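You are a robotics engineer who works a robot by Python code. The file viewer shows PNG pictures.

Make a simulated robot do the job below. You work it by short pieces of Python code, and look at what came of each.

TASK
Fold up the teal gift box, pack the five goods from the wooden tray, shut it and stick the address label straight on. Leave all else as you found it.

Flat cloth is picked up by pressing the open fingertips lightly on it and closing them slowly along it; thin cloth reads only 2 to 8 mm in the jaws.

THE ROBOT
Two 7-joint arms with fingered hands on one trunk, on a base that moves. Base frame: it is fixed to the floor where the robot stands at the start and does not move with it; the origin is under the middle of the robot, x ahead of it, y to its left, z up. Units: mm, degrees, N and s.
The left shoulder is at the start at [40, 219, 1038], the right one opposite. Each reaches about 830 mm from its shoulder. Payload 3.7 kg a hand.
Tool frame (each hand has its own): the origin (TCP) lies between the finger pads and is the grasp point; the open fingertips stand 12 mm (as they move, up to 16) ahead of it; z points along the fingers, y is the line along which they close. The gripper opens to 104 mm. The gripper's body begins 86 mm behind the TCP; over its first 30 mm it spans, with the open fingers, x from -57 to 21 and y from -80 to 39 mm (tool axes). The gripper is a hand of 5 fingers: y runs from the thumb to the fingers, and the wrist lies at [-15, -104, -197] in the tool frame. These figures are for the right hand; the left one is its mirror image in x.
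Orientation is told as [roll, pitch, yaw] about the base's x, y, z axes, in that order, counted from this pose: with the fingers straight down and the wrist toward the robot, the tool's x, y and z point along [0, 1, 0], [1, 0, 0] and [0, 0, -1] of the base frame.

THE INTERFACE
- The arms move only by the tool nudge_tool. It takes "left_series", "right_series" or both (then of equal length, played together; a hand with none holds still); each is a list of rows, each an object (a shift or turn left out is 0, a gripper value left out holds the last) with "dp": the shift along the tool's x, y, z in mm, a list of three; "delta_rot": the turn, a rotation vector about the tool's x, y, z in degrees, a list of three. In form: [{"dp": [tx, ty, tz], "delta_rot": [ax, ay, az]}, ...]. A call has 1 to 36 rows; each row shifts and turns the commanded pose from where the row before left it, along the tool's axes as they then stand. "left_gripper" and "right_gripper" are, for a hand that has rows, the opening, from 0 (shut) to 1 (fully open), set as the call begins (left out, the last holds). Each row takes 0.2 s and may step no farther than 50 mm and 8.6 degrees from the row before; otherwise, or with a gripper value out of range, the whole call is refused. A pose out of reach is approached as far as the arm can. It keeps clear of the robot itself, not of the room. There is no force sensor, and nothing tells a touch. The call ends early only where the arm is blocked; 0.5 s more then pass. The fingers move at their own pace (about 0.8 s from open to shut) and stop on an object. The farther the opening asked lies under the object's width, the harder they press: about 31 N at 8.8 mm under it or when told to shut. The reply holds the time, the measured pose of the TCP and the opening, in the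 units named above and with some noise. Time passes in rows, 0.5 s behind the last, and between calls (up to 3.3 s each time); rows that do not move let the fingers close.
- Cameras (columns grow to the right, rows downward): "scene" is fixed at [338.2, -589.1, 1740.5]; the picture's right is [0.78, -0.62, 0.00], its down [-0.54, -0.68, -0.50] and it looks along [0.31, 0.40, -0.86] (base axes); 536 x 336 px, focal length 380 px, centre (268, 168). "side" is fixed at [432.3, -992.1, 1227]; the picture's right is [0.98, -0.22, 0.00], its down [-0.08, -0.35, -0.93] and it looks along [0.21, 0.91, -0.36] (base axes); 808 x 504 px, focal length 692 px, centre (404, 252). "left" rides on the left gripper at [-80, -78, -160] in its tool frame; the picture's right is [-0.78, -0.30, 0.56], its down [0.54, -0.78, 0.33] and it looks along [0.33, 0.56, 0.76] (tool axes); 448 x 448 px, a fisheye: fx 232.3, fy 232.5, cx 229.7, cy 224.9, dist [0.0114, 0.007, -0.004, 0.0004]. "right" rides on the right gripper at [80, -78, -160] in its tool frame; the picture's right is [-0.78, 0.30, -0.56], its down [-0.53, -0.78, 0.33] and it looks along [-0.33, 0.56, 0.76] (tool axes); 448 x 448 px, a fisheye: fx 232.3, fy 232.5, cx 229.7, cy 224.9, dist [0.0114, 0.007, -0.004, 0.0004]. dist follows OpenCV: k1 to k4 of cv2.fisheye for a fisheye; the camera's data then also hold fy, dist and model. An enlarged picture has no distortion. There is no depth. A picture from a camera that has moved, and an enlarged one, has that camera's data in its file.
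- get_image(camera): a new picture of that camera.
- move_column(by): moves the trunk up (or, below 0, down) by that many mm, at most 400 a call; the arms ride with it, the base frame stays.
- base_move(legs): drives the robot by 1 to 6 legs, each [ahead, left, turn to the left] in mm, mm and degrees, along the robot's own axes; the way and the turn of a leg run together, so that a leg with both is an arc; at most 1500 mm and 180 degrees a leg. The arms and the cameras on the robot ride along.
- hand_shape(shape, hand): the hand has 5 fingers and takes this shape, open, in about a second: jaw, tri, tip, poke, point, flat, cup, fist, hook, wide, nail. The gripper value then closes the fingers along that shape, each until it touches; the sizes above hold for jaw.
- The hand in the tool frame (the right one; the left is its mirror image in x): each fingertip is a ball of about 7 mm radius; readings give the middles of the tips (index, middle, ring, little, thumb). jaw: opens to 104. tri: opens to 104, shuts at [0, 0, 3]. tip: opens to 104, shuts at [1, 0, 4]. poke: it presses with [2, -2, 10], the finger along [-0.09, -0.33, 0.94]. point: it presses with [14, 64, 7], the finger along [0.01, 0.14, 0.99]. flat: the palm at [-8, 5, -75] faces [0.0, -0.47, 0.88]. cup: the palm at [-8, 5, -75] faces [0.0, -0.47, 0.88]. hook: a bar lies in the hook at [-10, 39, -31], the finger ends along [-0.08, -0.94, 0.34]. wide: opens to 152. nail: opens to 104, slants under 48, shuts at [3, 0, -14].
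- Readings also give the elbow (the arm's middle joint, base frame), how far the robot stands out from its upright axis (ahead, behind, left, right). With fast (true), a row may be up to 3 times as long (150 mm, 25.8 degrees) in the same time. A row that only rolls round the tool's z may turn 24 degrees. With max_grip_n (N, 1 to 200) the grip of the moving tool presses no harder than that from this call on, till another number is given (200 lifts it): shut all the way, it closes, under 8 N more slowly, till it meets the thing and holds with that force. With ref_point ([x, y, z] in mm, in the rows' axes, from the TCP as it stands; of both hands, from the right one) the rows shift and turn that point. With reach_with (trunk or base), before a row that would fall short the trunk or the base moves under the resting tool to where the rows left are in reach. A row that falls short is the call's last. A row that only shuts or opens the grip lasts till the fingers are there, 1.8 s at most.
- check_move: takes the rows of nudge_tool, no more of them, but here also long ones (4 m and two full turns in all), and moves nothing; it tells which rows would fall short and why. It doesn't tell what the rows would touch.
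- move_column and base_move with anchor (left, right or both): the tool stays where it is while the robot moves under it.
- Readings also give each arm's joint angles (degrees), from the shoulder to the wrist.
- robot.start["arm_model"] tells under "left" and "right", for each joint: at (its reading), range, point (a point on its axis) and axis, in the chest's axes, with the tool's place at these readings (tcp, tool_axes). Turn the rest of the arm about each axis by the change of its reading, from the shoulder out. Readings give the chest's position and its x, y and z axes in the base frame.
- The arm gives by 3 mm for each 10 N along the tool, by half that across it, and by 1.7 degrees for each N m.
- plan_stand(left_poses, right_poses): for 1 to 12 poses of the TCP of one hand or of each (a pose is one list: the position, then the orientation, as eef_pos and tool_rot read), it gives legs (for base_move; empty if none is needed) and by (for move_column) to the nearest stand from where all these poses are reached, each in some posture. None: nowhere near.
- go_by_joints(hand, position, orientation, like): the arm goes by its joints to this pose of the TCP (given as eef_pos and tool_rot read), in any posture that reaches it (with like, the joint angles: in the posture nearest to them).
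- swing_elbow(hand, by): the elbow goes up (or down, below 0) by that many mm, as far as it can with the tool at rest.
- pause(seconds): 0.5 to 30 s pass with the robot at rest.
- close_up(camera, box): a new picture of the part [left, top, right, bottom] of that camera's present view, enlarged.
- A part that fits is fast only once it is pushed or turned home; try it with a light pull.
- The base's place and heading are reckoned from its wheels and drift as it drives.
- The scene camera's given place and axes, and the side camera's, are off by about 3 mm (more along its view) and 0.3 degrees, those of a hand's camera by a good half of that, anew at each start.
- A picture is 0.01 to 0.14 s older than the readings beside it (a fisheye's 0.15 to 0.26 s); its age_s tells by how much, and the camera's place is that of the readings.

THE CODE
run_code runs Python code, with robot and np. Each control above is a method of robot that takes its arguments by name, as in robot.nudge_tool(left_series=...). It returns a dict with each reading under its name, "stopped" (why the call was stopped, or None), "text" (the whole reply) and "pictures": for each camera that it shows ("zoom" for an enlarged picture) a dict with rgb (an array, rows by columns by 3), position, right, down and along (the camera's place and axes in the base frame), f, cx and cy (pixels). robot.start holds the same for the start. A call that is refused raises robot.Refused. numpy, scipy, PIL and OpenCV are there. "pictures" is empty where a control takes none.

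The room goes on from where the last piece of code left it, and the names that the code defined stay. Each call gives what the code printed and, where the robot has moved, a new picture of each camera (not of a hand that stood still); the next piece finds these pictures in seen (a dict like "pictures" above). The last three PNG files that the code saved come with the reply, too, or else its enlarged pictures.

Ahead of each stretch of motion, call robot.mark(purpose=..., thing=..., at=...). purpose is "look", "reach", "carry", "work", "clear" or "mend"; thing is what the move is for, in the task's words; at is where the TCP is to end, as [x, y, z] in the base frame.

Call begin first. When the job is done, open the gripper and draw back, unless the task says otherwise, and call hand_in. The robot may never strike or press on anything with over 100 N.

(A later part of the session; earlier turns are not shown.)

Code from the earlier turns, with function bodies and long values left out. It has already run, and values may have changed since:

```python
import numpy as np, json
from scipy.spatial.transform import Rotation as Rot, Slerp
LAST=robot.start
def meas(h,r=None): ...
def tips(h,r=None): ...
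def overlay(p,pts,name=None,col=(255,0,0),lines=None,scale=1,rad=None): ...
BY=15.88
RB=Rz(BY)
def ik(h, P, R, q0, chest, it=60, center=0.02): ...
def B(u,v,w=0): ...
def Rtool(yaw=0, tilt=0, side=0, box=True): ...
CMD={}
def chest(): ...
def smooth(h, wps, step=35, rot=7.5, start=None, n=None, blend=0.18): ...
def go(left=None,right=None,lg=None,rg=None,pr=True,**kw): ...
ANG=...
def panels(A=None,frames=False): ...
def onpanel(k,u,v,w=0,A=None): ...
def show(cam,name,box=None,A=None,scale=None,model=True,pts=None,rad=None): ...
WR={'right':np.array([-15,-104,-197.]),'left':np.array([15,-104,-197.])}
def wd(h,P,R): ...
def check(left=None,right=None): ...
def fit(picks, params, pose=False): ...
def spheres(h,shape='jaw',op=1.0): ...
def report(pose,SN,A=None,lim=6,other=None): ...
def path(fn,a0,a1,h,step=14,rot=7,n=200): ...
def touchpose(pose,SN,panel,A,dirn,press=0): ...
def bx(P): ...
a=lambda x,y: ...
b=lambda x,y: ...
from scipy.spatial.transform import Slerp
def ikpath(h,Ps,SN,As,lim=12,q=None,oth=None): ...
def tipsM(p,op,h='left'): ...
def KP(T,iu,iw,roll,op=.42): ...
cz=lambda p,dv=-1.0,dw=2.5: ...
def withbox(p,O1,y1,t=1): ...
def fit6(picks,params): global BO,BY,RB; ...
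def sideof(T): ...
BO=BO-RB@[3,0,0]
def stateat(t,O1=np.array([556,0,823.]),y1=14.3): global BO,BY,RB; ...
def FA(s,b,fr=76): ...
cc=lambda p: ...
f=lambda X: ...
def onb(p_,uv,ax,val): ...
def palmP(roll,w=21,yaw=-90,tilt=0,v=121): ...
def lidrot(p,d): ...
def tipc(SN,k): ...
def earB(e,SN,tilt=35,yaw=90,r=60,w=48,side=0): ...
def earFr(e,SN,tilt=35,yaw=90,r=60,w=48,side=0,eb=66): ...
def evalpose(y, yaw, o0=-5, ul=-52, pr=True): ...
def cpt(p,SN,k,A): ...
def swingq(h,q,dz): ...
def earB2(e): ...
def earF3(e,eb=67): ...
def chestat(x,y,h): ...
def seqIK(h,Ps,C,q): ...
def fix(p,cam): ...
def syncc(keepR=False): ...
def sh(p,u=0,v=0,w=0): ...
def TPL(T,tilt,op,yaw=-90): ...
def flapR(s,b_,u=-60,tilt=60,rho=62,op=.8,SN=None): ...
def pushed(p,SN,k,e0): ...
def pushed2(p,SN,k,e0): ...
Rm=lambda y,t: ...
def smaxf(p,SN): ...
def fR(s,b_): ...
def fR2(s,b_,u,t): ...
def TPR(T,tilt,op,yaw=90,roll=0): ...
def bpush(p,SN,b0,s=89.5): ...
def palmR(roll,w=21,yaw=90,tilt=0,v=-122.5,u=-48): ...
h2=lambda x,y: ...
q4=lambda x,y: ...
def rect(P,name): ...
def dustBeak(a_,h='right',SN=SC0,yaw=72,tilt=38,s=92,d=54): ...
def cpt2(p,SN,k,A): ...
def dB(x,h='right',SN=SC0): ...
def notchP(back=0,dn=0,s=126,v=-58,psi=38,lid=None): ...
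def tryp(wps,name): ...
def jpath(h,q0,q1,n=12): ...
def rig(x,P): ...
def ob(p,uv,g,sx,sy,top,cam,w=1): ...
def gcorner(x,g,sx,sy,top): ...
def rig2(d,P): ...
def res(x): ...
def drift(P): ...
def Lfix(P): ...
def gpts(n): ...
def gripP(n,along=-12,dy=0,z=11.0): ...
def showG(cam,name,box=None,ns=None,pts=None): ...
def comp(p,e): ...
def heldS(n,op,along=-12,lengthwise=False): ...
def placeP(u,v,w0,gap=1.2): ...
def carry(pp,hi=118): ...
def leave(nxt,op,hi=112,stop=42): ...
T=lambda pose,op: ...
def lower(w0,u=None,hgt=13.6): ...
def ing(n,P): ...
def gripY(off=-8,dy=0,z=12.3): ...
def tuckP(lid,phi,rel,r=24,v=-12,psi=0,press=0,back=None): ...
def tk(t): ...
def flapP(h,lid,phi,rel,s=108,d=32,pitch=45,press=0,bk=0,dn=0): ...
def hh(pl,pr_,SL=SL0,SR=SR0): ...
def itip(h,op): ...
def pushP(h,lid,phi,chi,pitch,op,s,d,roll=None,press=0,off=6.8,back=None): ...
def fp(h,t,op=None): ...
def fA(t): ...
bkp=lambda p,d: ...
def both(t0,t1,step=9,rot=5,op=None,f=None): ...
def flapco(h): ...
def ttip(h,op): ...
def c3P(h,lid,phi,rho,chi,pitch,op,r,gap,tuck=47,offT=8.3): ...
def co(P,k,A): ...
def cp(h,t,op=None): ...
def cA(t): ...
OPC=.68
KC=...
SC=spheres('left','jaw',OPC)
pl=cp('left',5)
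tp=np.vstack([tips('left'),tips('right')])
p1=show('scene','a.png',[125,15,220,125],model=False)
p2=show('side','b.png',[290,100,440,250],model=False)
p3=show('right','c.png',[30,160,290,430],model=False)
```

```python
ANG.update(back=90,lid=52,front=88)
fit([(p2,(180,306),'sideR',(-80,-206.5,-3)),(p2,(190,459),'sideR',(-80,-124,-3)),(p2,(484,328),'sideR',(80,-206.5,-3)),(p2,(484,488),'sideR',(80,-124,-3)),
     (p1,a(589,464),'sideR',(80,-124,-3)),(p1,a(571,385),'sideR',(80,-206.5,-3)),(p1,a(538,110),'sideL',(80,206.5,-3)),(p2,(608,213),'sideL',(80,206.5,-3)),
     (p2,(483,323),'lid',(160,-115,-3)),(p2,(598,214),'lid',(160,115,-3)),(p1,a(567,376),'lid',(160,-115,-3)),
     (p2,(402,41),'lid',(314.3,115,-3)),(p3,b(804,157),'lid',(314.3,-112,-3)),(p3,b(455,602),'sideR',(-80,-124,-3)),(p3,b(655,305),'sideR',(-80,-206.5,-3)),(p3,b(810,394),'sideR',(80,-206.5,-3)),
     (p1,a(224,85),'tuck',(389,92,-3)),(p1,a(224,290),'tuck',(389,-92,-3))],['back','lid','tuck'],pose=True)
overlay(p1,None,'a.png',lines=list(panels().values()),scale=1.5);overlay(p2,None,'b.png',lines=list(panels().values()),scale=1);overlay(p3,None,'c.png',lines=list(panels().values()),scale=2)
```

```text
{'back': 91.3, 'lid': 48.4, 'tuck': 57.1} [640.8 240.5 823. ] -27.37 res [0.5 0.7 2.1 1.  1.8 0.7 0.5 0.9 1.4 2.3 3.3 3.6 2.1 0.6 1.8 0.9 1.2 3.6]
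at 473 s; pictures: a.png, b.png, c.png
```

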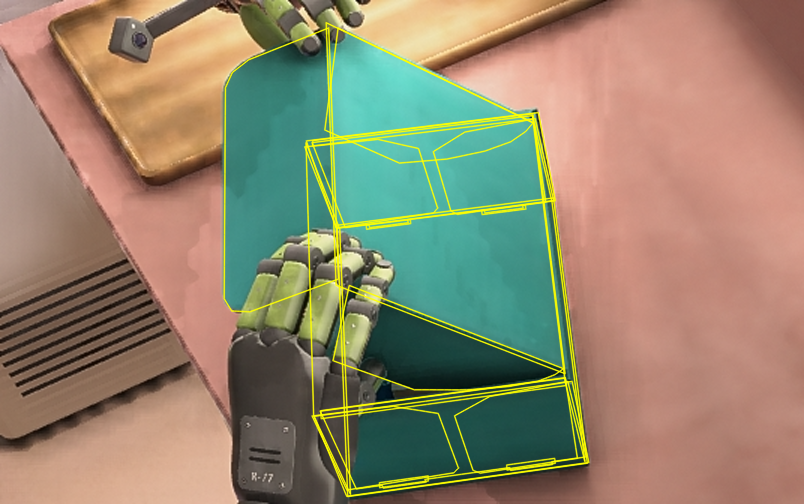

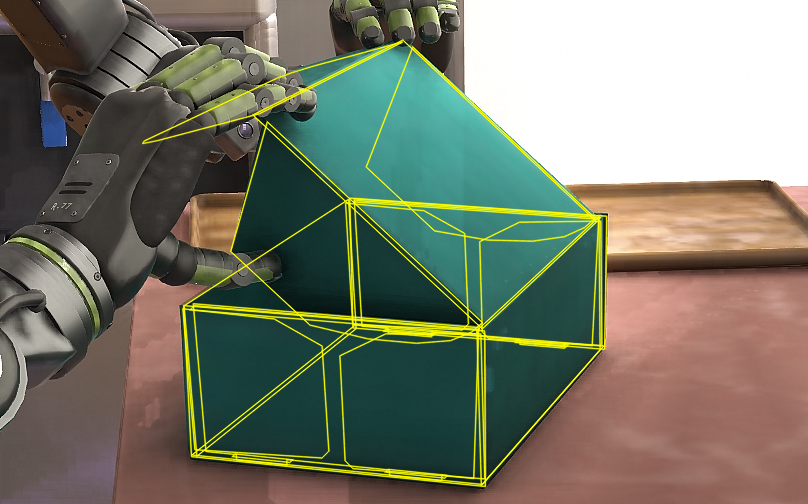

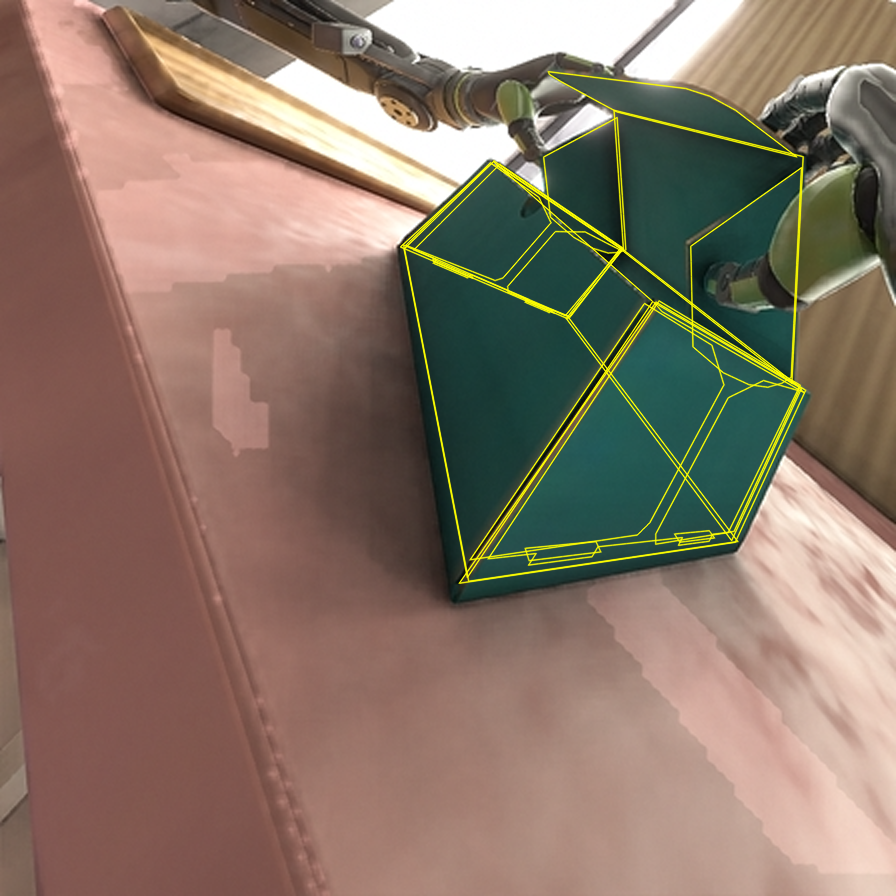

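```python
ANG.update(dustL=92,dustR=92)
OPR=.66
SRo=spheres('right','jaw',OPR)
def rollP(lid,tuck,r,v=10,op=OPR,gapT=0,gapF=0):
    A={'lid':lid,'tuck':tuck};F=panels(A,True);S,N=spheres('right','jaw',op)
    Tc=(F['tuck'][0]@[314.3+r,v,-3-8.5-gapT,1])[:3];fm=np.isin(N,['itip','mtip','rtip'])
    f=lambda tl:(lambda R:(Tc-R@ttip('right',op),R))(Rtool(0,tl))
    M=F['lid'][0]
    def g(tl):
        p=f(tl);P=p[0]+S[fm,:3]@p[1].T;return (-((P-M[:3,3])@M[:3,2])-3-7.5).min()-gapF
    from scipy.optimize import brentq
    tl=brentq(g,-45,60);p=f(tl);Q=(p[0]+p[1]@itip('right',op)-M[:3,3])@M[:3,:3]
    return p,tl,Q[0]-160
KR=np.array([[48.4,57,50],[50,70,49],[52,88,47],[54,104,45],[56,113,44],[60.5,109,43],[66,102,40]],float)
def rp(t): return rollP(*[np.interp(t,np.arange(len(KR)),KR[:,j]) for j in range(3)])
def rA(t): return dict(zip(('lid','tuck'),[np.interp(t,np.arange(len(KR)),KR[:,j]) for j in range(2)]))
stopL=(B(79+1.5+18,42,55),Rtool(-90+3,0))
qr=np.array([63,25,-75,109,30,-90,78.])
for t in range(len(KR)):
    p,tl,s=rp(t);A=rA(t);qr,e,pt=ik('right',*p,qr,chest())
    tip=bx(onpanel('tuck',389,0,-3,A))
    print(t,bx(p[0]),round(tl),round(s),'tip',tip,wd('right',*p),qr.round(),round(e),pt[3].round(),report(p,SRo,A,7,(stopL,SC)))
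g=rollP(48.4,57,50,gapT=4,gapF=1.5)[0]
p0=CMD['right'];sl=Slerp([0,1],Rot.from_matrix([p0[1],g[1]]));Rt=lambda t:sl(t).as_matrix()
print(np.degrees(Rot.from_matrix(p0[1].T@g[1]).magnitude()))
PR=smooth('right',[(sh(p0,0,-22,8)[0],Rt(.03)),(B(-44,-150,185),Rt(.25)),(B(-48,-110,228),Rt(.6)),(B(-50,-30,222),Rt(.92)),(g[0]+[0,0,18],g[1]),g],step=30,rot=7.5)
q=ikpath('right',PR,SRo,None,lim=10,oth=(meas('left'),SC))
check(right=PR+[rp(t)[0] for t in range(len(KR))])
```

```text
0 [-49.  10. 172.] -6 120 tip [-113.    0.  159.] 384.0 [106.  20. -95. 110.  73. -84.  88.] 0 [ 349.   60. 1221.] i2/lid:6 itip/lid:1 mtip/lid:0 rtip/lid:4 ttip/tuck:0
1 [-48.  10. 162.] 1 115 tip [-108.    0.  138.] 361.0 [106.  21. -98. 115.  65. -83.  95.] 0 [ 349.   59. 1219.] i2/lid:5 itip/lid:1 mtip/lid:0 rtip/lid:4 ttip/tuck:0
2 [-42.  10. 148.] 6 104 tip [-94.   0. 114.] 349.0 [103.  20. -99. 118.  55. -85.  99.] 0 [ 353.   58. 1204.] i2/lid:5 itip/lid:0 mtip/lid:0 rtip/lid:4 t2/tuck:6 ttip/tuck:-0
3 [-33.  10. 137.] 8 91 tip [-78.  -0.  98.] 351.0 [100.  20. -99. 118.  51. -85.  99.] 0 [ 355.   56. 1187.] i2/lid:5 itip/lid:0 mtip/lid:0 rtip/lid:4 t2/tuck:4 ttip/tuck:0
4 [-28.  10. 129.] 8 82 tip [-67.  -0.  89.] 354.0 [ 97.  20. -99. 117.  48. -86.  98.] 0 [ 357.   55. 1175.] i2/lid:5 itip/lid:0 mtip/lid:0 rtip/lid:4 t1/lid:6 t1/tuck:5 t2/tuck:2 ttip/tuck:0
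5 [-35.  10. 123.] 12 85 tip [-72.   0.  79.] 339.0 [ 95.  20. -99. 120.  41. -89. 101.] 0 [ 358.   55. 1163.] i2/lid:5 itip/lid:1 mtip/lid:0 rtip/lid:4 t2/tuck:3 ttip/tuck:0
6 [-42.  10. 115.] 15 89 tip [-81.  -0.  66.] 327.0 [  92.   20. -100.  123.   35.  -92.  103.] 0 [ 360.   56. 1148.] i2/lid:5 itip/lid:1 mtip/lid:0 rtip/lid:4 t2/tuck:4 ttip/tuck:-0
105.30669457631431
0 [ -43. -128.  153.] 417 [ 42  64 -68 101  26  48  34] 0 [  97   -6 1029] i2/lid:5 itip/lid:3 mtip/lid:8 i2/tuck:6 itip/tuck:3 mtip/tuck:10 mtip/dustR:10 ('sideR', 200)
1 [ -43. -140.  164.] 392 [ 42  69 -65 108  28  39  36] 0 [  75   -8 1048]  ('table', 200)
2 [ -44. -147.  175.] 367 [ 42  74 -63 114  31  29  39] 0 [  58   -9 1066]  ('table', 200)
3 [ -44. -150.  185.] 343 [ 43  77 -61 120  33  18  42] 0 [  48   -9 1081]  ('table', 200)
4 [ -44. -148.  196.] 319 [ 48  78 -62 125  34   6  47] 0 [  45  -10 1092]  ('table', 200)
5 [ -45. -141.  207.] 299 [ 60  79 -68 129  39  -7  49] 0 [  50  -14 1105]  ('table', 200)
6 [ -46. -132.  217.] 283 [ 66  76 -68 133  45 -21  49] 0 [  65  -18 1109]  ('table', 200)
7 [ -47. -122.  225.] 274 [ 70  71 -65 135  49 -36  51] 0 [  92  -24 1106]  ('table', 200)
8 [ -48. -111.  228.] 272 [ 74  65 -63 135  52 -51  55] 0 [ 127  -27 1106]  ('table', 200)
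9 [-49. -98. 228.] 277 [ 78  58 -64 134  54 -64  59] 0 [ 167  -27 1111]  ('table', 200)
10 [-49. -82. 227.] 289 [ 87  51 -71 131  57 -73  66] 0 [ 206  -23 1135]  ('table', 200)
11 [-50. -64. 226.] 308 [ 97  45 -80 127  62 -77  73] 0 [ 241  -12 1174]  ('table', 200)
12 [-50. -44. 224.] 332 [105  37 -86 122  68 -80  78] 0 [ 274    7 1207]  ('table', 200)
13 [-50. -22. 220.] 359 [109  30 -91 116  74 -82  82] 0 [ 305   31 1232]  ('table', 200)
14 [-50.   6. 202.] 383 [110  22 -94 110  77 -83  86] 0 [ 337   58 1241]  ('table', 200)
15 [-50.  10. 176.] 385 [108  20 -97 110  75 -82  88] 0 [ 347   62 1231] i2/lid:7 itip/lid:2 m2/lid:9 mtip/lid:1 rtip/lid:5 ttip/tuck:4 ('tuck', 181)
check 23 rows: ok
at 473 s; pictures: scene, side
```

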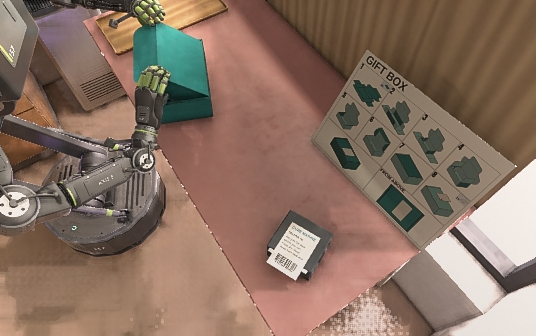

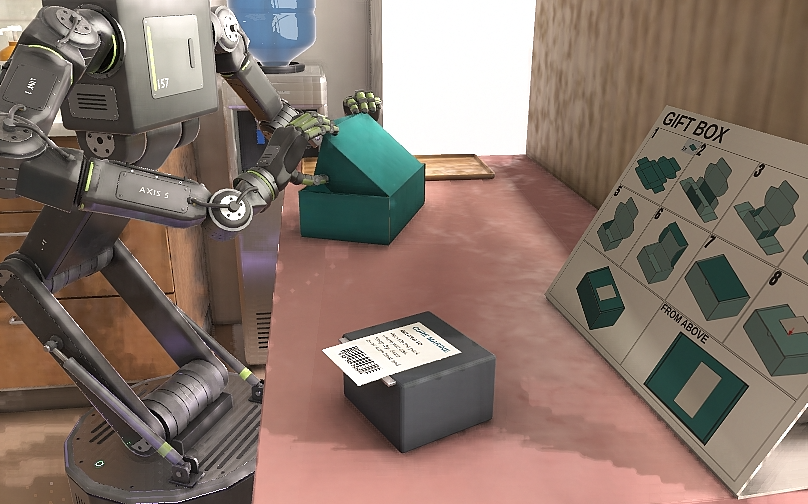

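```python
robot.mark(purpose='reach',thing='tuck flap and lid of the gift box',at=[float(x) for x in g[0]])
go(right=PR,rg=OPR)
tp=np.vstack([tips('left'),tips('right')])
print('T',co(tips('right')[4],'tuck',None),'I',co(tips('right')[0],'lid',None))
p1=show('side','a.png',[250,70,470,255],pts=tp)
p2=show('left','b.png',None,pts=tp)
p3=show('scene','c.png',[115,5,245,135],pts=tp)
```

```text
t 477.0 stopped None base [220.9, 495.9, -30.6] chest z 1138.6
left box [-43.6 108.4 144.8] w 66.0 q [  7.  41. -21. 108. -20.  39.  61.] elbow [511. 814. 898.] err [-0.8  3.1  1.8] 0.1
   tips [[-49.5, 91.1, 181.8], [-34.2, 98.7, 182.7], [-20.9, 110.6, 181.0], [-13.0, 127.5, 188.6], [-41.4, 116.3, 106.1]]
right box [-49.   10.2 173.8] w 70.1 q [ 90.  19. -77. 110.  64. -99.  82.] elbow [ 365.   58. 1140.] err [ 1.3  0.2 -1.8] 0.2
   tips [[-9.4, 16.4, 165.9], [-8.0, -1.2, 165.7], [-7.4, -16.9, 169.0], [-3.8, -31.3, 181.4], [-91.6, 10.6, 175.8]]
T [49.9 10.6 -9.9] I [121.9 -98.1 -10. ]
at 477 s; pictures: scene, right, left, side, a.png, b.png, c.png
```

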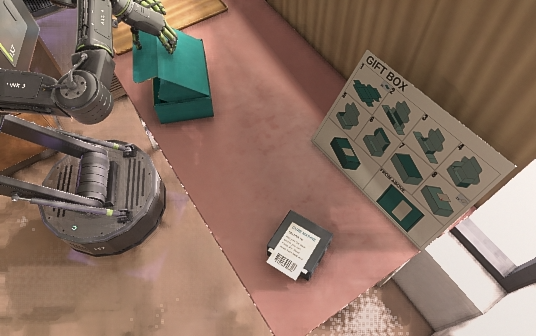

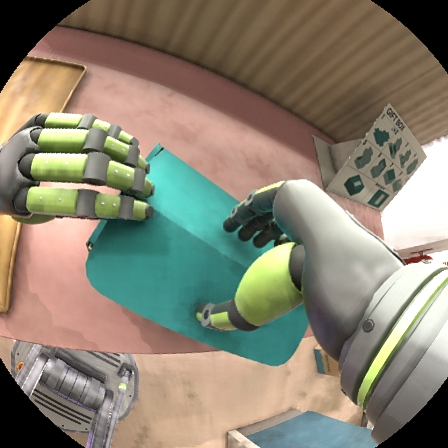

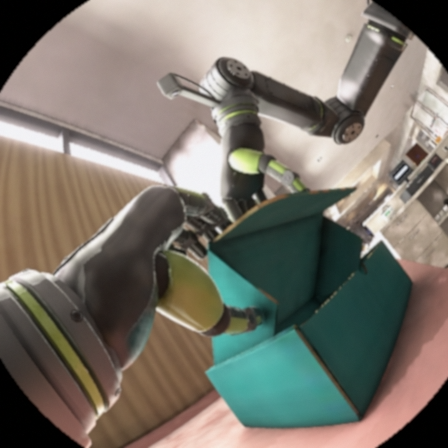

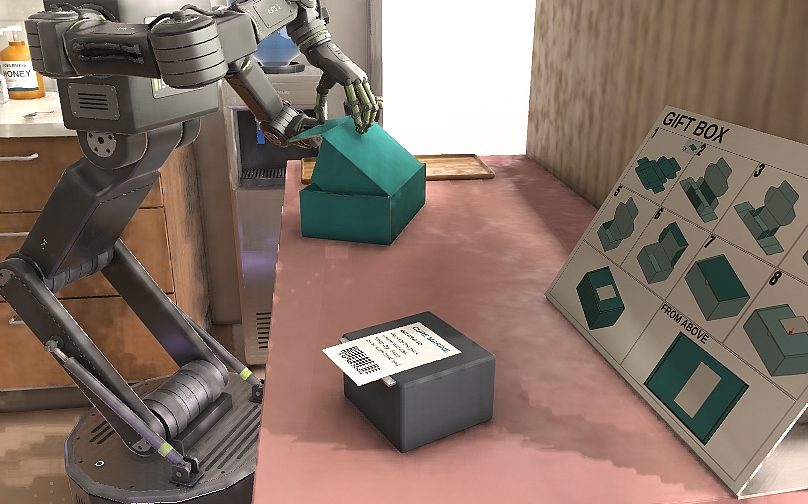

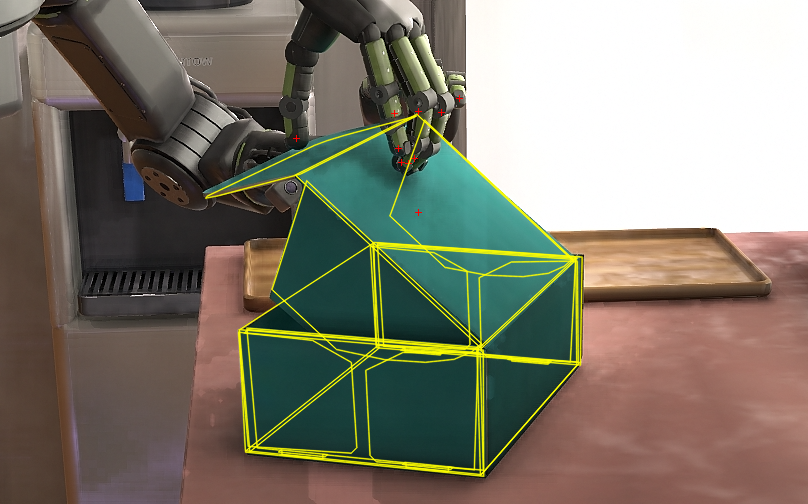

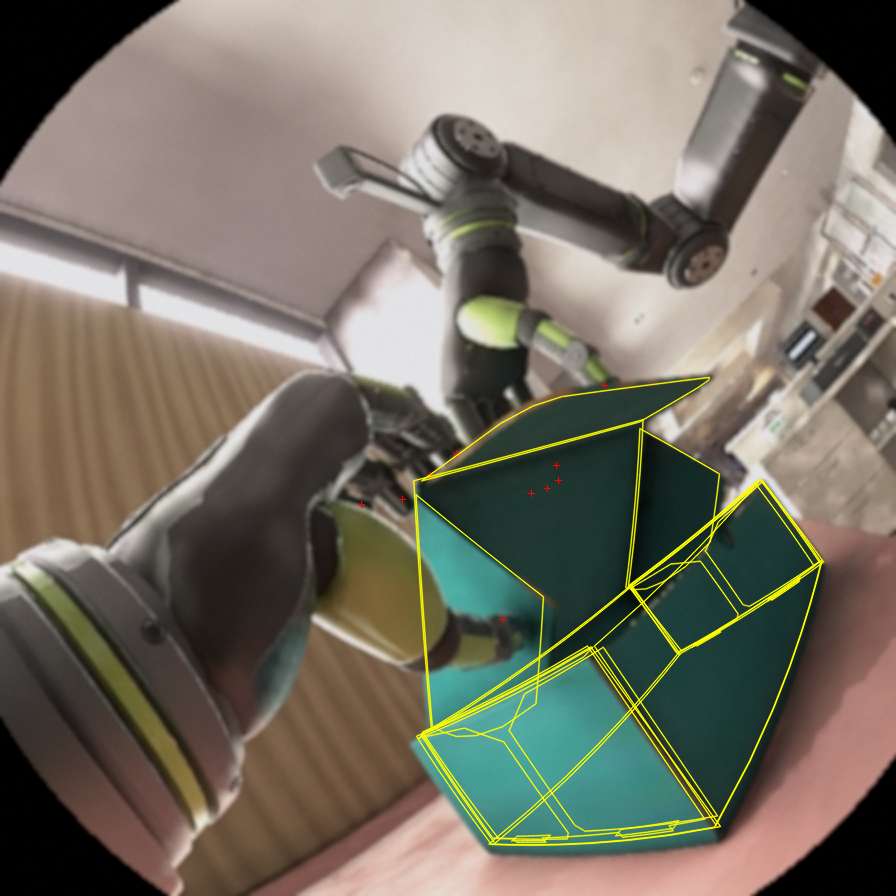

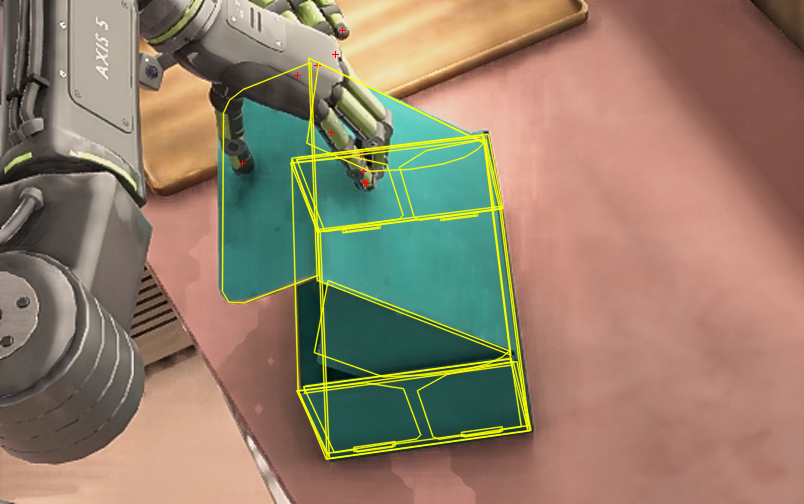

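```python
OL=.66;SLo=spheres('left','jaw',OL)
Ab={'back':90.5}
for yaw in(-90,-86,-83):
    s_=touchpose((B(100,42,56),Rtool(yaw,8)),SLo,'back',Ab,-RB[:,0],press=-1)
    print(yaw,bx(s_[0]),wd('left',*s_),report(s_,SLo,Ab,8,(meas('right'),SRo)))
stopL=touchpose((B(100,42,56),Rtool(-86,8)),SLo,'back',Ab,-RB[:,0],press=-1)
p0=CMD['left'];sl=Slerp([0,1],Rot.from_matrix([p0[1],stopL[1]]));Rt=lambda t:sl(t).as_matrix()
print(np.degrees(Rot.from_matrix(p0[1].T@stopL[1]).magnitude()))
PL=smooth('left',[(sh(p0,0,24,10)[0],Rt(.03)),(B(-10,160,170),Rt(.3)),(B(75,135,152),Rt(.7)),(B(116,65,105),Rt(.97)),(sh(stopL,12,0,2)[0],Rt(1)),sh(stopL,4,0,0)],step=30,rot=7.5)+[stopL]
q=ikpath('left',PL,SLo,Ab,lim=12,oth=(meas('right'),SRo))
check(left=PL)
for t in range(len(KR)):print(hh(stopL,rp(t)[0],SLo,SRo),end='')
```

```text
-90 [97. 42. 56.] 562.0 i1/back:1 i2/back:1 itip/back:3 t1/back:4 t2/back:5 i1/lid:1 i2/lid:4 t1/lid:4
-86 [97. 42. 56.] 553.0 i1/back:4 i2/back:5 itip/back:7 t1/back:1 t2/back:2 ttip/back:6 i1/lid:4 i2/lid:6 t1/lid:1 t2/lid:7
-83 [100.  42.  56.] 548.0 t1/back:1 t2/back:2 ttip/back:6 t1/lid:1 t2/lid:7
70.32110207631099
0 [-42. 130. 154.] 390 [  8  46 -21 108 -18  39  64] 0 [525 834 919] i2/lid:7 itip/lid:4 m2/lid:11 mtip/lid:6 i2/tuck:7 itip/tuck:3 mtip/tuck:8 itip/dustL:12 mtip/dustL:9 ('table', 24)
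1 [-32. 144. 162.] 390 [ 15  54 -25 108 -19  37  71] 0 [554 849 957] itip/lid:9 itip/tuck:11 ('table', 62)
2 [-18. 155. 169.] 397 [ 25  60 -33 107 -21  37  78] 0 [580 854 993]  ('table', 98)
3 [ -3. 162. 170.] 410 [ 37  63 -43 103 -26  39  87] 0 [ 601  849 1022]  ('table', 127)
4 [ 20. 162. 167.] 432 [ 51  61 -53  98 -33  42  95] 0 [ 624  830 1043]  ('table', 148)
5 [ 45. 155. 162.] 458 [ 63  57 -64  91 -38  45 102] 0 [ 647  800 1063]  ('table', 168)
6 [ 67. 143. 156.] 482 [ 72  51 -71  84 -43  49 108] 0 [ 664  766 1080]  ('table', 185)
7 [ 80. 127. 148.] 499 [ 78  46 -77  78 -47  52 112] 0 [ 676  733 1096]  ('lid', 195)
8 [ 95. 103. 136.] 519 [ 82  39 -82  71 -50  55 115] 0 [ 683  693 1106]  ('lid', 174)
9 [108.  79. 120.] 542 [ 84  31 -85  62 -52  58 116] 0 [ 684  648 1112]  ('lid', 155)
10 [117.  63. 102.] 562 [ 84  24 -86  54 -55  62 117] 0 [ 679  610 1112]  ('lid', 136)
11 [116.  49.  73.] 567 [ 82  21 -86  51 -57  61 116] 0 [ 675  594 1097]  ('lid', 113)
12 [101.  42.  56.] 557 [ 80  22 -87  56 -59  58 119] 0 [ 675  601 1089] i1/back:8 i2/back:9 itip/back:11 t1/back:5 t2/back:6 ttip/back:10 i1/lid:8 i2/lid:10 t1/lid:5 t2/lid:11 ('lid', 97)
13 [97. 42. 56.] 553 [ 80  23 -86  58 -60  57 120] 0 [ 676  605 1088] i1/back:4 i2/back:5 itip/back:7 t1/back:1 t2/back:2 ttip/back:6 i1/lid:4 i2/lid:6 t1/lid:1 t2/lid:7 ('lid', 95)
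check 14 rows: ok
(76, 'palm', 'm2')(74, 'palm', 'm2')(68, 'palm', 'm2')(59, 'i0', 'm2')(54, 'i0', 'm2')(61, 'i0', 'm2')(69, 'i0', 'm2')
at 477 s; pictures: scene, side
```

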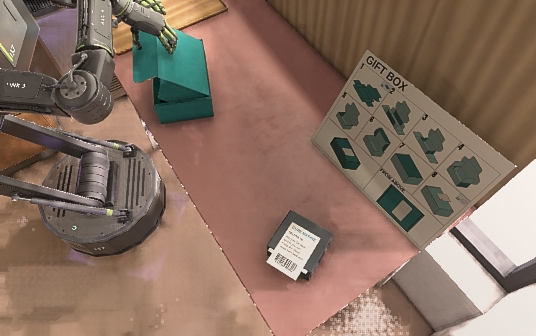

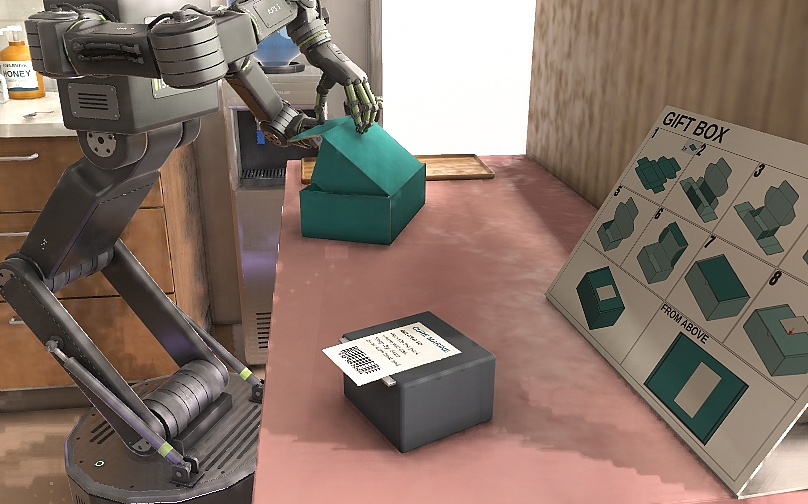

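```python
stopL=touchpose((B(100,42,56),Rtool(-88.5,8)),SLo,'back',Ab,-RB[:,0],press=-1.5)
p0=CMD['left'];sl=Slerp([0,1],Rot.from_matrix([p0[1],stopL[1]]));Rt=lambda t:sl(t).as_matrix()
PL=smooth('left',[(sh(p0,0,24,10)[0],Rt(.03)),(B(-10,160,170),Rt(.3)),(B(75,135,152),Rt(.7)),(B(116,65,105),Rt(.97)),(sh(stopL,12,0,2)[0],Rt(1)),sh(stopL,4,0,0)],step=30,rot=7.5)+[stopL]
robot.mark(purpose='reach',thing='back wall of the gift box, to steady it',at=[float(x) for x in stopL[0]])
go(left=PL,lg=OL)
if not LAST['stopped']:
    PRr=path(lambda t:rp(t)[0],0,4,'right',step=8,rot=4,n=60)
    robot.mark(purpose='work',thing='fold the tuck flap into the gift box',at=[float(x) for x in rp(6)[0][0]])
    go(right=PRr)
ANG.update(rA(4))
tp=np.vstack([tips('left'),tips('right')])
print('T',co(tips('right')[4],'tuck',None),'I',co(tips('right')[0],'lid',None))
p1=show('side','a.png',[270,110,450,255],pts=tp)
p2=show('right','b.png',None,pts=tp)
p3=show('scene','c.png',[125,15,235,130],pts=tp)
```

```text
t 480.9 stopped None base [220.9, 495.9, -30.6] chest z 1138.0
left box [97.3 40.3 55.1] w 70.9 q [ 76.  22. -76.  57. -68.  64. 119.] elbow [ 670.  602. 1067.] err [ 0.9 -1.7 -0.9] 0.2
   tips [[92.3, -1.2, 57.3], [109.8, -1.5, 56.9], [125.3, -0.2, 60.7], [140.2, 0.1, 74.7], [96.5, 81.2, 46.2]]
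right box [-49.3   9.8 174.5] w 62.3 q [ 90.  19. -77. 110.  64. -99.  82.] elbow [ 363.   57. 1142.] err [ 0.9 -0.2 -1.1] 0.3
   tips [[-11.0, 15.4, 166.0], [-12.6, -1.0, 166.3], [-16.2, -17.4, 170.7], [-13.6, -32.0, 184.0], [-87.2, 9.5, 175.7]]
t 482.8 stopped None base [220.9, 495.9, -30.6] chest z 1139.1
left box [97.1 40.3 55.3] w 71.0 q [ 76.  21. -76.  56. -68.  64. 119.] elbow [ 665.  600. 1069.] err [ 0.7 -1.7 -0.7] 0.1
   tips [[92.1, -1.2, 57.4], [109.6, -1.5, 57.0], [125.1, -0.2, 60.9], [140.0, 0.1, 74.8], [96.2, 81.2, 46.5]]
right box [-29.    8.4 131.1] w 66.8 q [ 86.  21. -86. 118.  42. -95.  90.] elbow [ 353.   50. 1113.] err [-0.5 -1.6  1.7] 0.2
   tips [[10.2, 14.0, 132.7], [8.6, -2.6, 132.9], [4.0, -18.9, 135.9], [3.1, -33.5, 149.3], [-72.1, 8.3, 121.9]]
T [ 43.6   8.3 -10.7] I [  85.1 -100.5   -8.7]
at 483 s; pictures: scene, right, left, side, a.png, b.png, c.png
```

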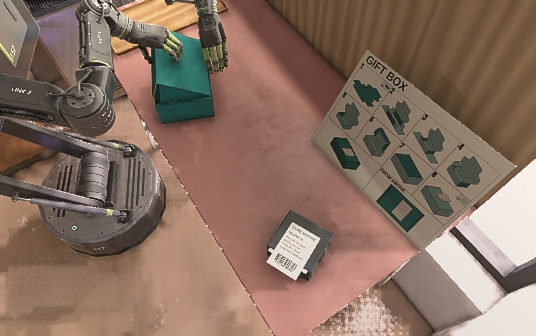

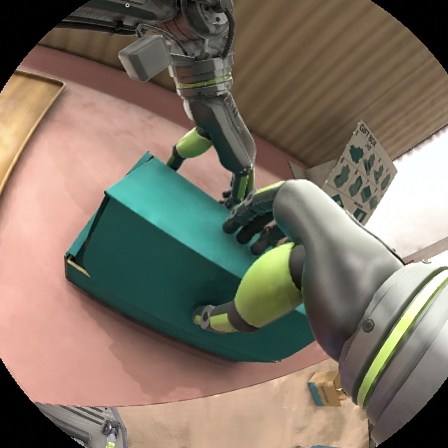

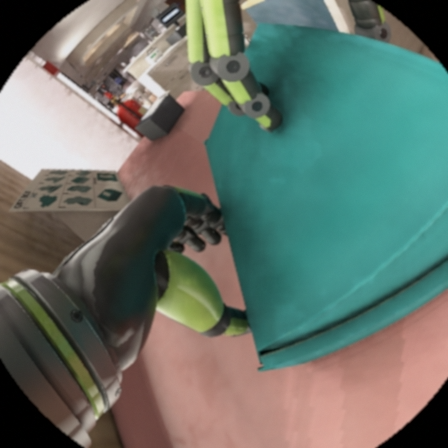

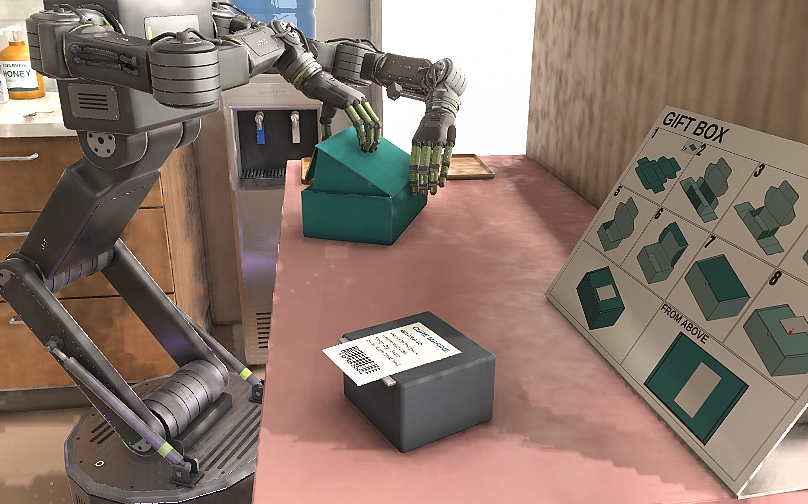

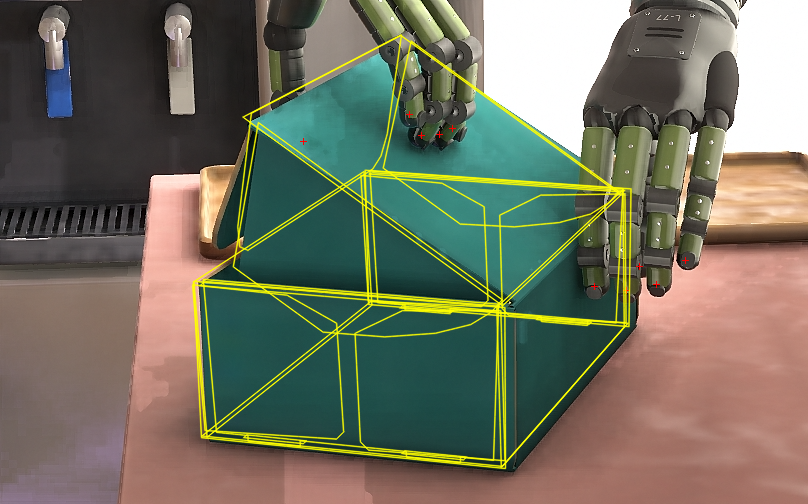

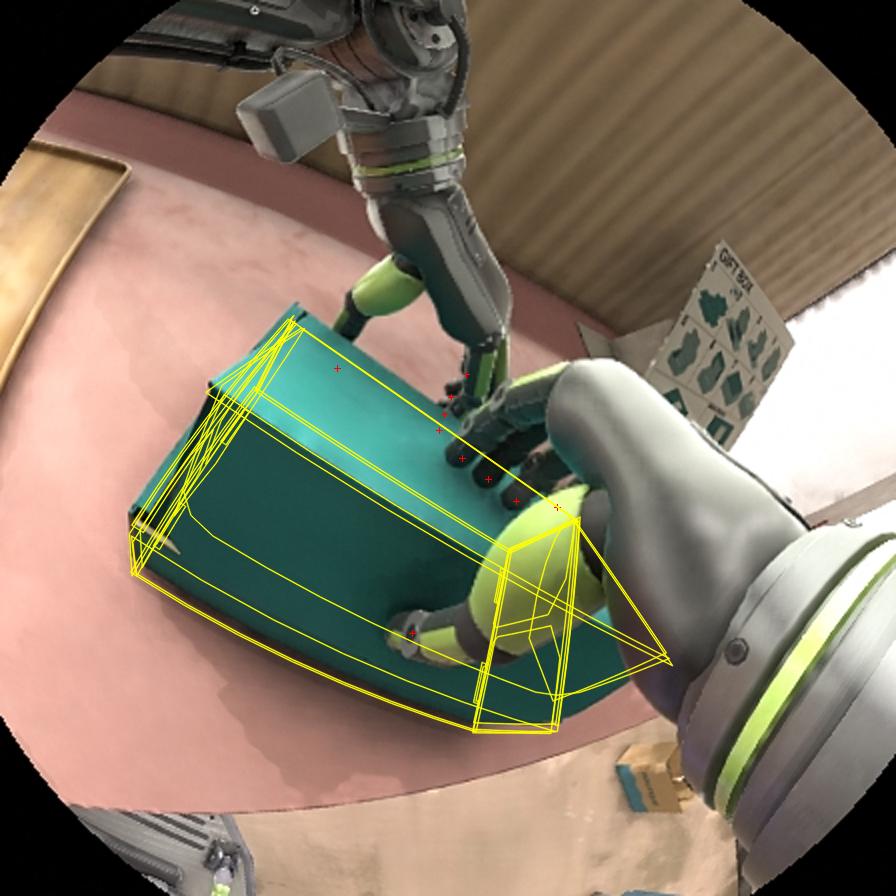

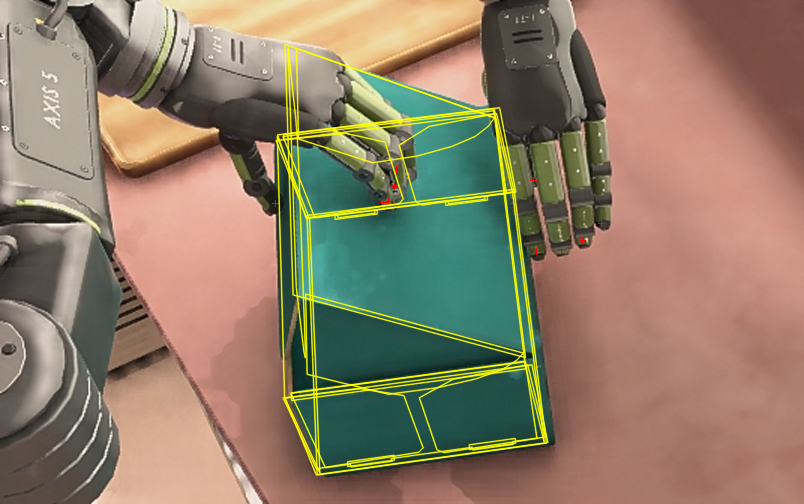

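```python
p1=show('side','a.png',[285,130,405,250],model=False)
p2=show('scene','b.png',[140,65,225,128],model=False)
p3=show('right','c.png',[50,140,200,310],model=False)
```

```text
at 483 s; pictures: a.png, b.png, c.png
```

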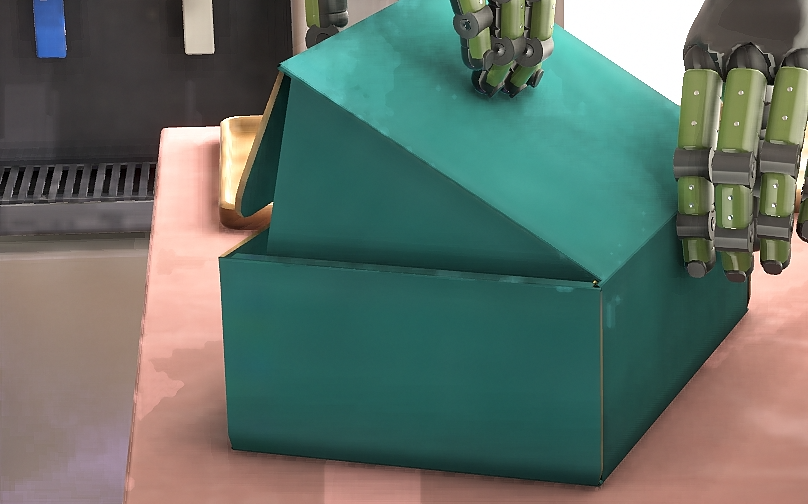

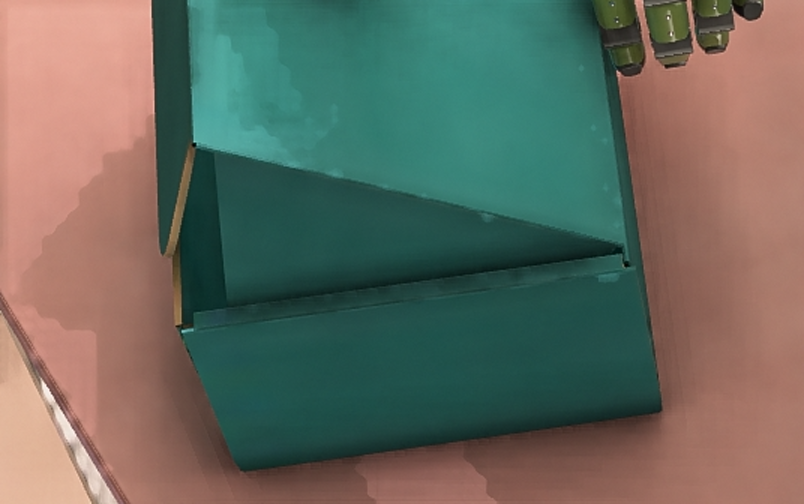

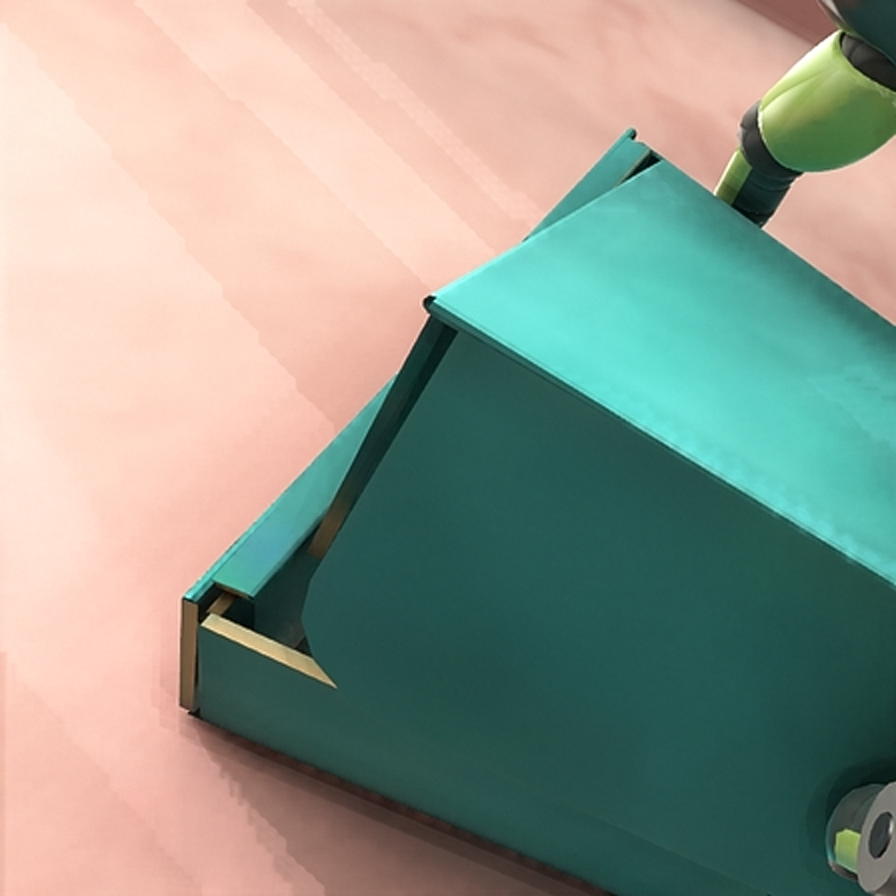

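```python
O_prev=(BO.copy(),BY)
ANG.update(back=90,lid=57,tuck=100,front=89)
fit([(p1,(220,259),'sideR',(-80,-206.5,-3)),(p1,(231,449),'sideR',(-80,-124,-3)),(p1,(600,290),'sideR',(80,-206.5,-3)),(p1,(601,486),'sideR',(80,-124,-3)),
     (p2,a(662,410),'sideR',(80,-124,-3)),(p2,a(634,267),'sideR',(80,-206.5,-3)),(p2,a(183,333),'sideR',(-80,-206.5,-3)),(p2,a(243,470),'sideR',(-80,-124,-3)),
     (p3,b(184,598),'sideL',(-80,206.5,-3)),(p3,b(631,129),'sideL',(80,206.5,-3)),
     (p1,(598,280),'lid',(160,-115,-3)),(p2,a(623,245),'lid',(160,-115,-3)),(p3,b(660,160),'lid',(160,115,-3)),
     (p1,(281,64),'lid',(314.3,-115,-3)),(p2,a(195,143),'lid',(314.3,-115,-3)),(p3,b(432,297),'lid',(314.3,115,-3)),
     (p1,(236,208),'tuck',(384,-104,-3)),(p2,a(163,252),'tuck',(384,-104,-3)),(p3,b(313,575),'tuck',(372,110,-3)),
     (p2,a(178,325),'front',(-160,-122.3,-1.5)),(p3,b(205,620),'front',(-160,122.3,-1.5))],['back','lid','tuck','front'],pose=True)
print('tuck tip outer',(onpanel('tuck',389,0,-3)-BO)@RB,'front inner top',(onpanel('front',-160,0,0)-BO)@RB,'crease',(onpanel('lid',314.3,0,-3)-BO)@RB)
print('T',co(tips('right')[4],'tuck',None),'I',co(tips('right')[0],'lid',None),co(tips('right')[1],'lid',None))
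overlay(p1,None,'a.png',lines=list(panels().values()),scale=1);overlay(p2,None,'b.png',lines=list(panels().values()),scale=1.5);overlay(p3,tips('right'),'c.png',lines=list(panels().values()),scale=2)
```

```text
{'back': 91.9, 'lid': 57.4, 'tuck': 99.5, 'front': 87.7} [647.2 238.  823. ] -27.99 res [1.4 0.7 0.3 0.8 1.3 1.1 1.9 1.2 0.8 2.4 1.2 0.2 1.9 1.  1.7 0.6 1.  0.9
 2.  1.7 0.1]
tuck tip outer [-8.47849164e+01 -3.25575442e-14  8.91500020e+01] front inner top [-8.07879205e+01 -1.21419271e-14  7.94941562e+01] crease [-5.55960756e+01 -8.52428046e-15  1.59537304e+02]
T [42.1  6.8 -6.5] I [  90.  -101.2   -8.4] [  91.4 -111.2   -7.9]
at 483 s; pictures: a.png, b.png, c.png
```

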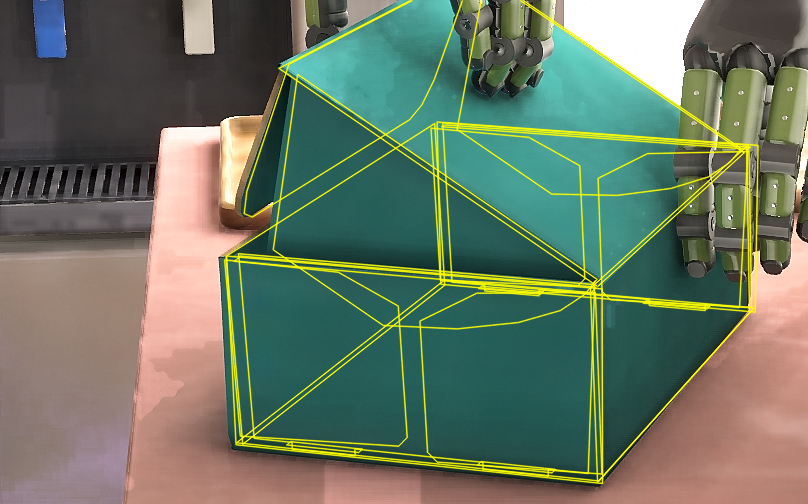

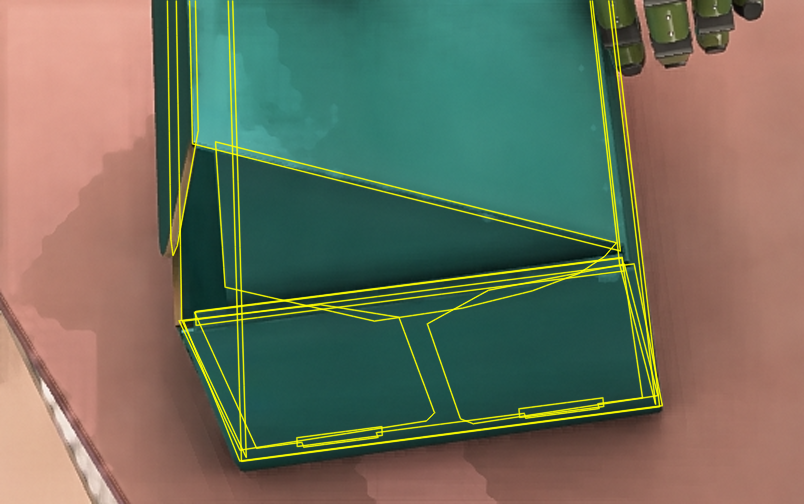

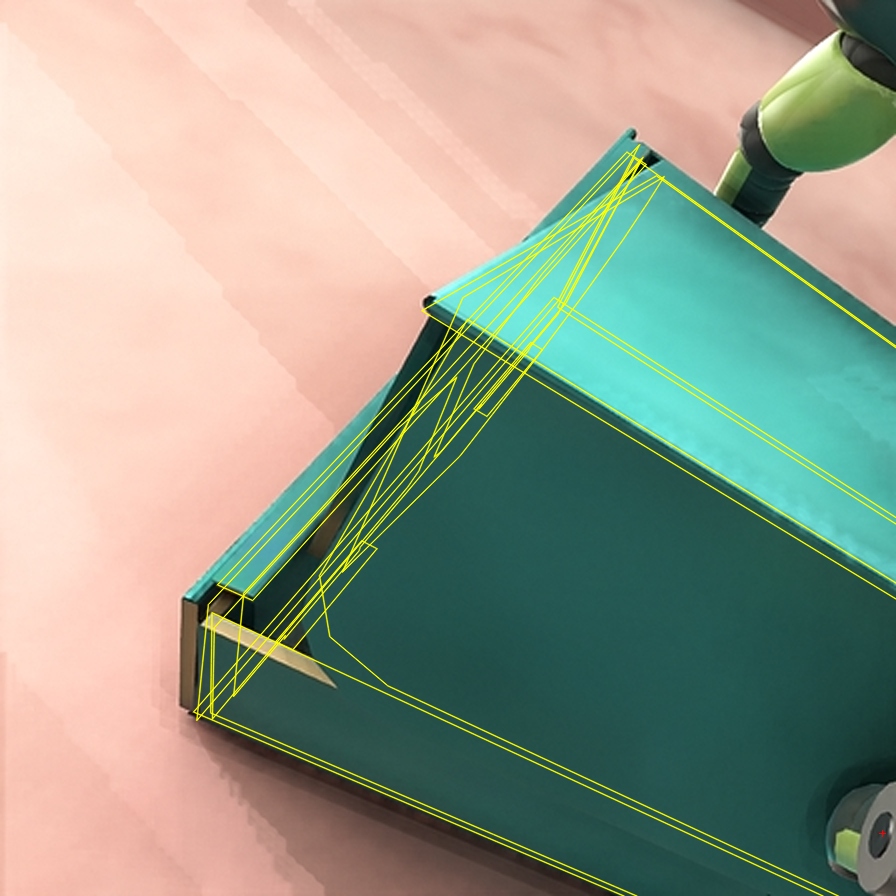

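```python
KR=np.array([[57.4,99.5,42],[57,106,42],[57,113,42],[61,109,41],[65.5,104,38.5],[70,98,34]],float)
def rp(t): return rollP(*[np.interp(t,np.arange(len(KR)),KR[:,j]) for j in range(3)],v=7,op=.645,gapT=-2,gapF=-.5)
for t in range(len(KR)):
    p,tl,s=rp(t);A=rA(t)
    print(t,((p[0]-BO)@RB).round(1),round(tl,1),round(s),'tip',bx(onpanel('tuck',389,0,-3,A)),report(p,spheres('right','jaw',.645),A,7,(meas('left'),SLo)))
print('now',((meas('right')[0]-BO)@RB).round(1),((CMD['right'][0]-BO)@RB).round(1),np.degrees(np.arccos(-CMD['right'][1][2,2])))
PRr=path(lambda t:rp(t)[0],0,2,'right',step=4,rot=3,n=40)
go(right=PRr)
ANG.update(rA(2))
p1=show('side','a.png',[285,130,405,250]);p2=show('right','b.png',[50,140,200,310])
```

```text
0 [-38.4   7.  130.8] 9.1 92 tip [-85.   0.  89.] i2/lid:5 itip/lid:-0 mtip/lid:-1 rtip/lid:3 t2/tuck:2 ttip/tuck:-2
1 [-33.8   7.  129.2] 8.5 87 tip [-77.   0.  87.] i2/lid:5 itip/lid:-0 mtip/lid:-1 rtip/lid:3 t1/tuck:7 t2/tuck:1 ttip/tuck:-2
2 [-28.8   7.  126.7] 7.8 81 tip [-68.   0.  85.] i2/lid:5 itip/lid:0 mtip/lid:-1 rtip/lid:3 t1/lid:3 t1/tuck:3 t2/tuck:0 ttip/tuck:-2
3 [-34.5   7.  120.8] 11.5 84 tip [-73.   0.  76.] i2/lid:5 itip/lid:0 mtip/lid:-0 rtip/lid:3 t1/lid:6 t1/tuck:5 t2/tuck:1 ttip/tuck:-2
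4 [-40.1   7.  114.3] 14.2 86 tip [-79.   0.  65.] i2/lid:5 itip/lid:0 mtip/lid:-1 rtip/lid:3 t1/tuck:6 t2/tuck:1 ttip/tuck:-2
5 [-44.7   7.  108.2] 14.9 88 tip [-85.   0.  54.] ttip/front:6 i2/lid:5 itip/lid:0 mtip/lid:-1 rtip/lid:3 t2/tuck:2 ttip/tuck:-2
now [-35.9   7.4 131.1] [-35.4   9.  129.4] 8.14056062591273
t 483.7 stopped None base [220.9, 495.9, -30.6] chest z 1139.1
left box [90.1 40.8 55.3] w 71.0 q [ 76.  21. -76.  56. -68.  64. 119.] elbow [ 665.  600. 1069.] err [ 1.  -1.5 -0.7] 0.1
   tips [[85.6, -0.8, 57.5], [103.1, -1.0, 57.1], [118.5, 0.6, 60.9], [133.5, 1.0, 74.9], [88.8, 81.6, 46.4]]
right box [-30.    6.7 128.3] w 66.9 q [ 85.  21. -86. 117.  41. -94.  89.] elbow [ 352.   52. 1114.] err [-1.2 -0.3  1.6] 0.4
   tips [[9.2, 12.3, 129.8], [7.5, -4.3, 130.1], [3.0, -20.5, 133.0], [2.1, -35.1, 146.5], [-73.9, 7.4, 118.8]]
at 484 s; pictures: scene, right, side, a.png, b.png
```

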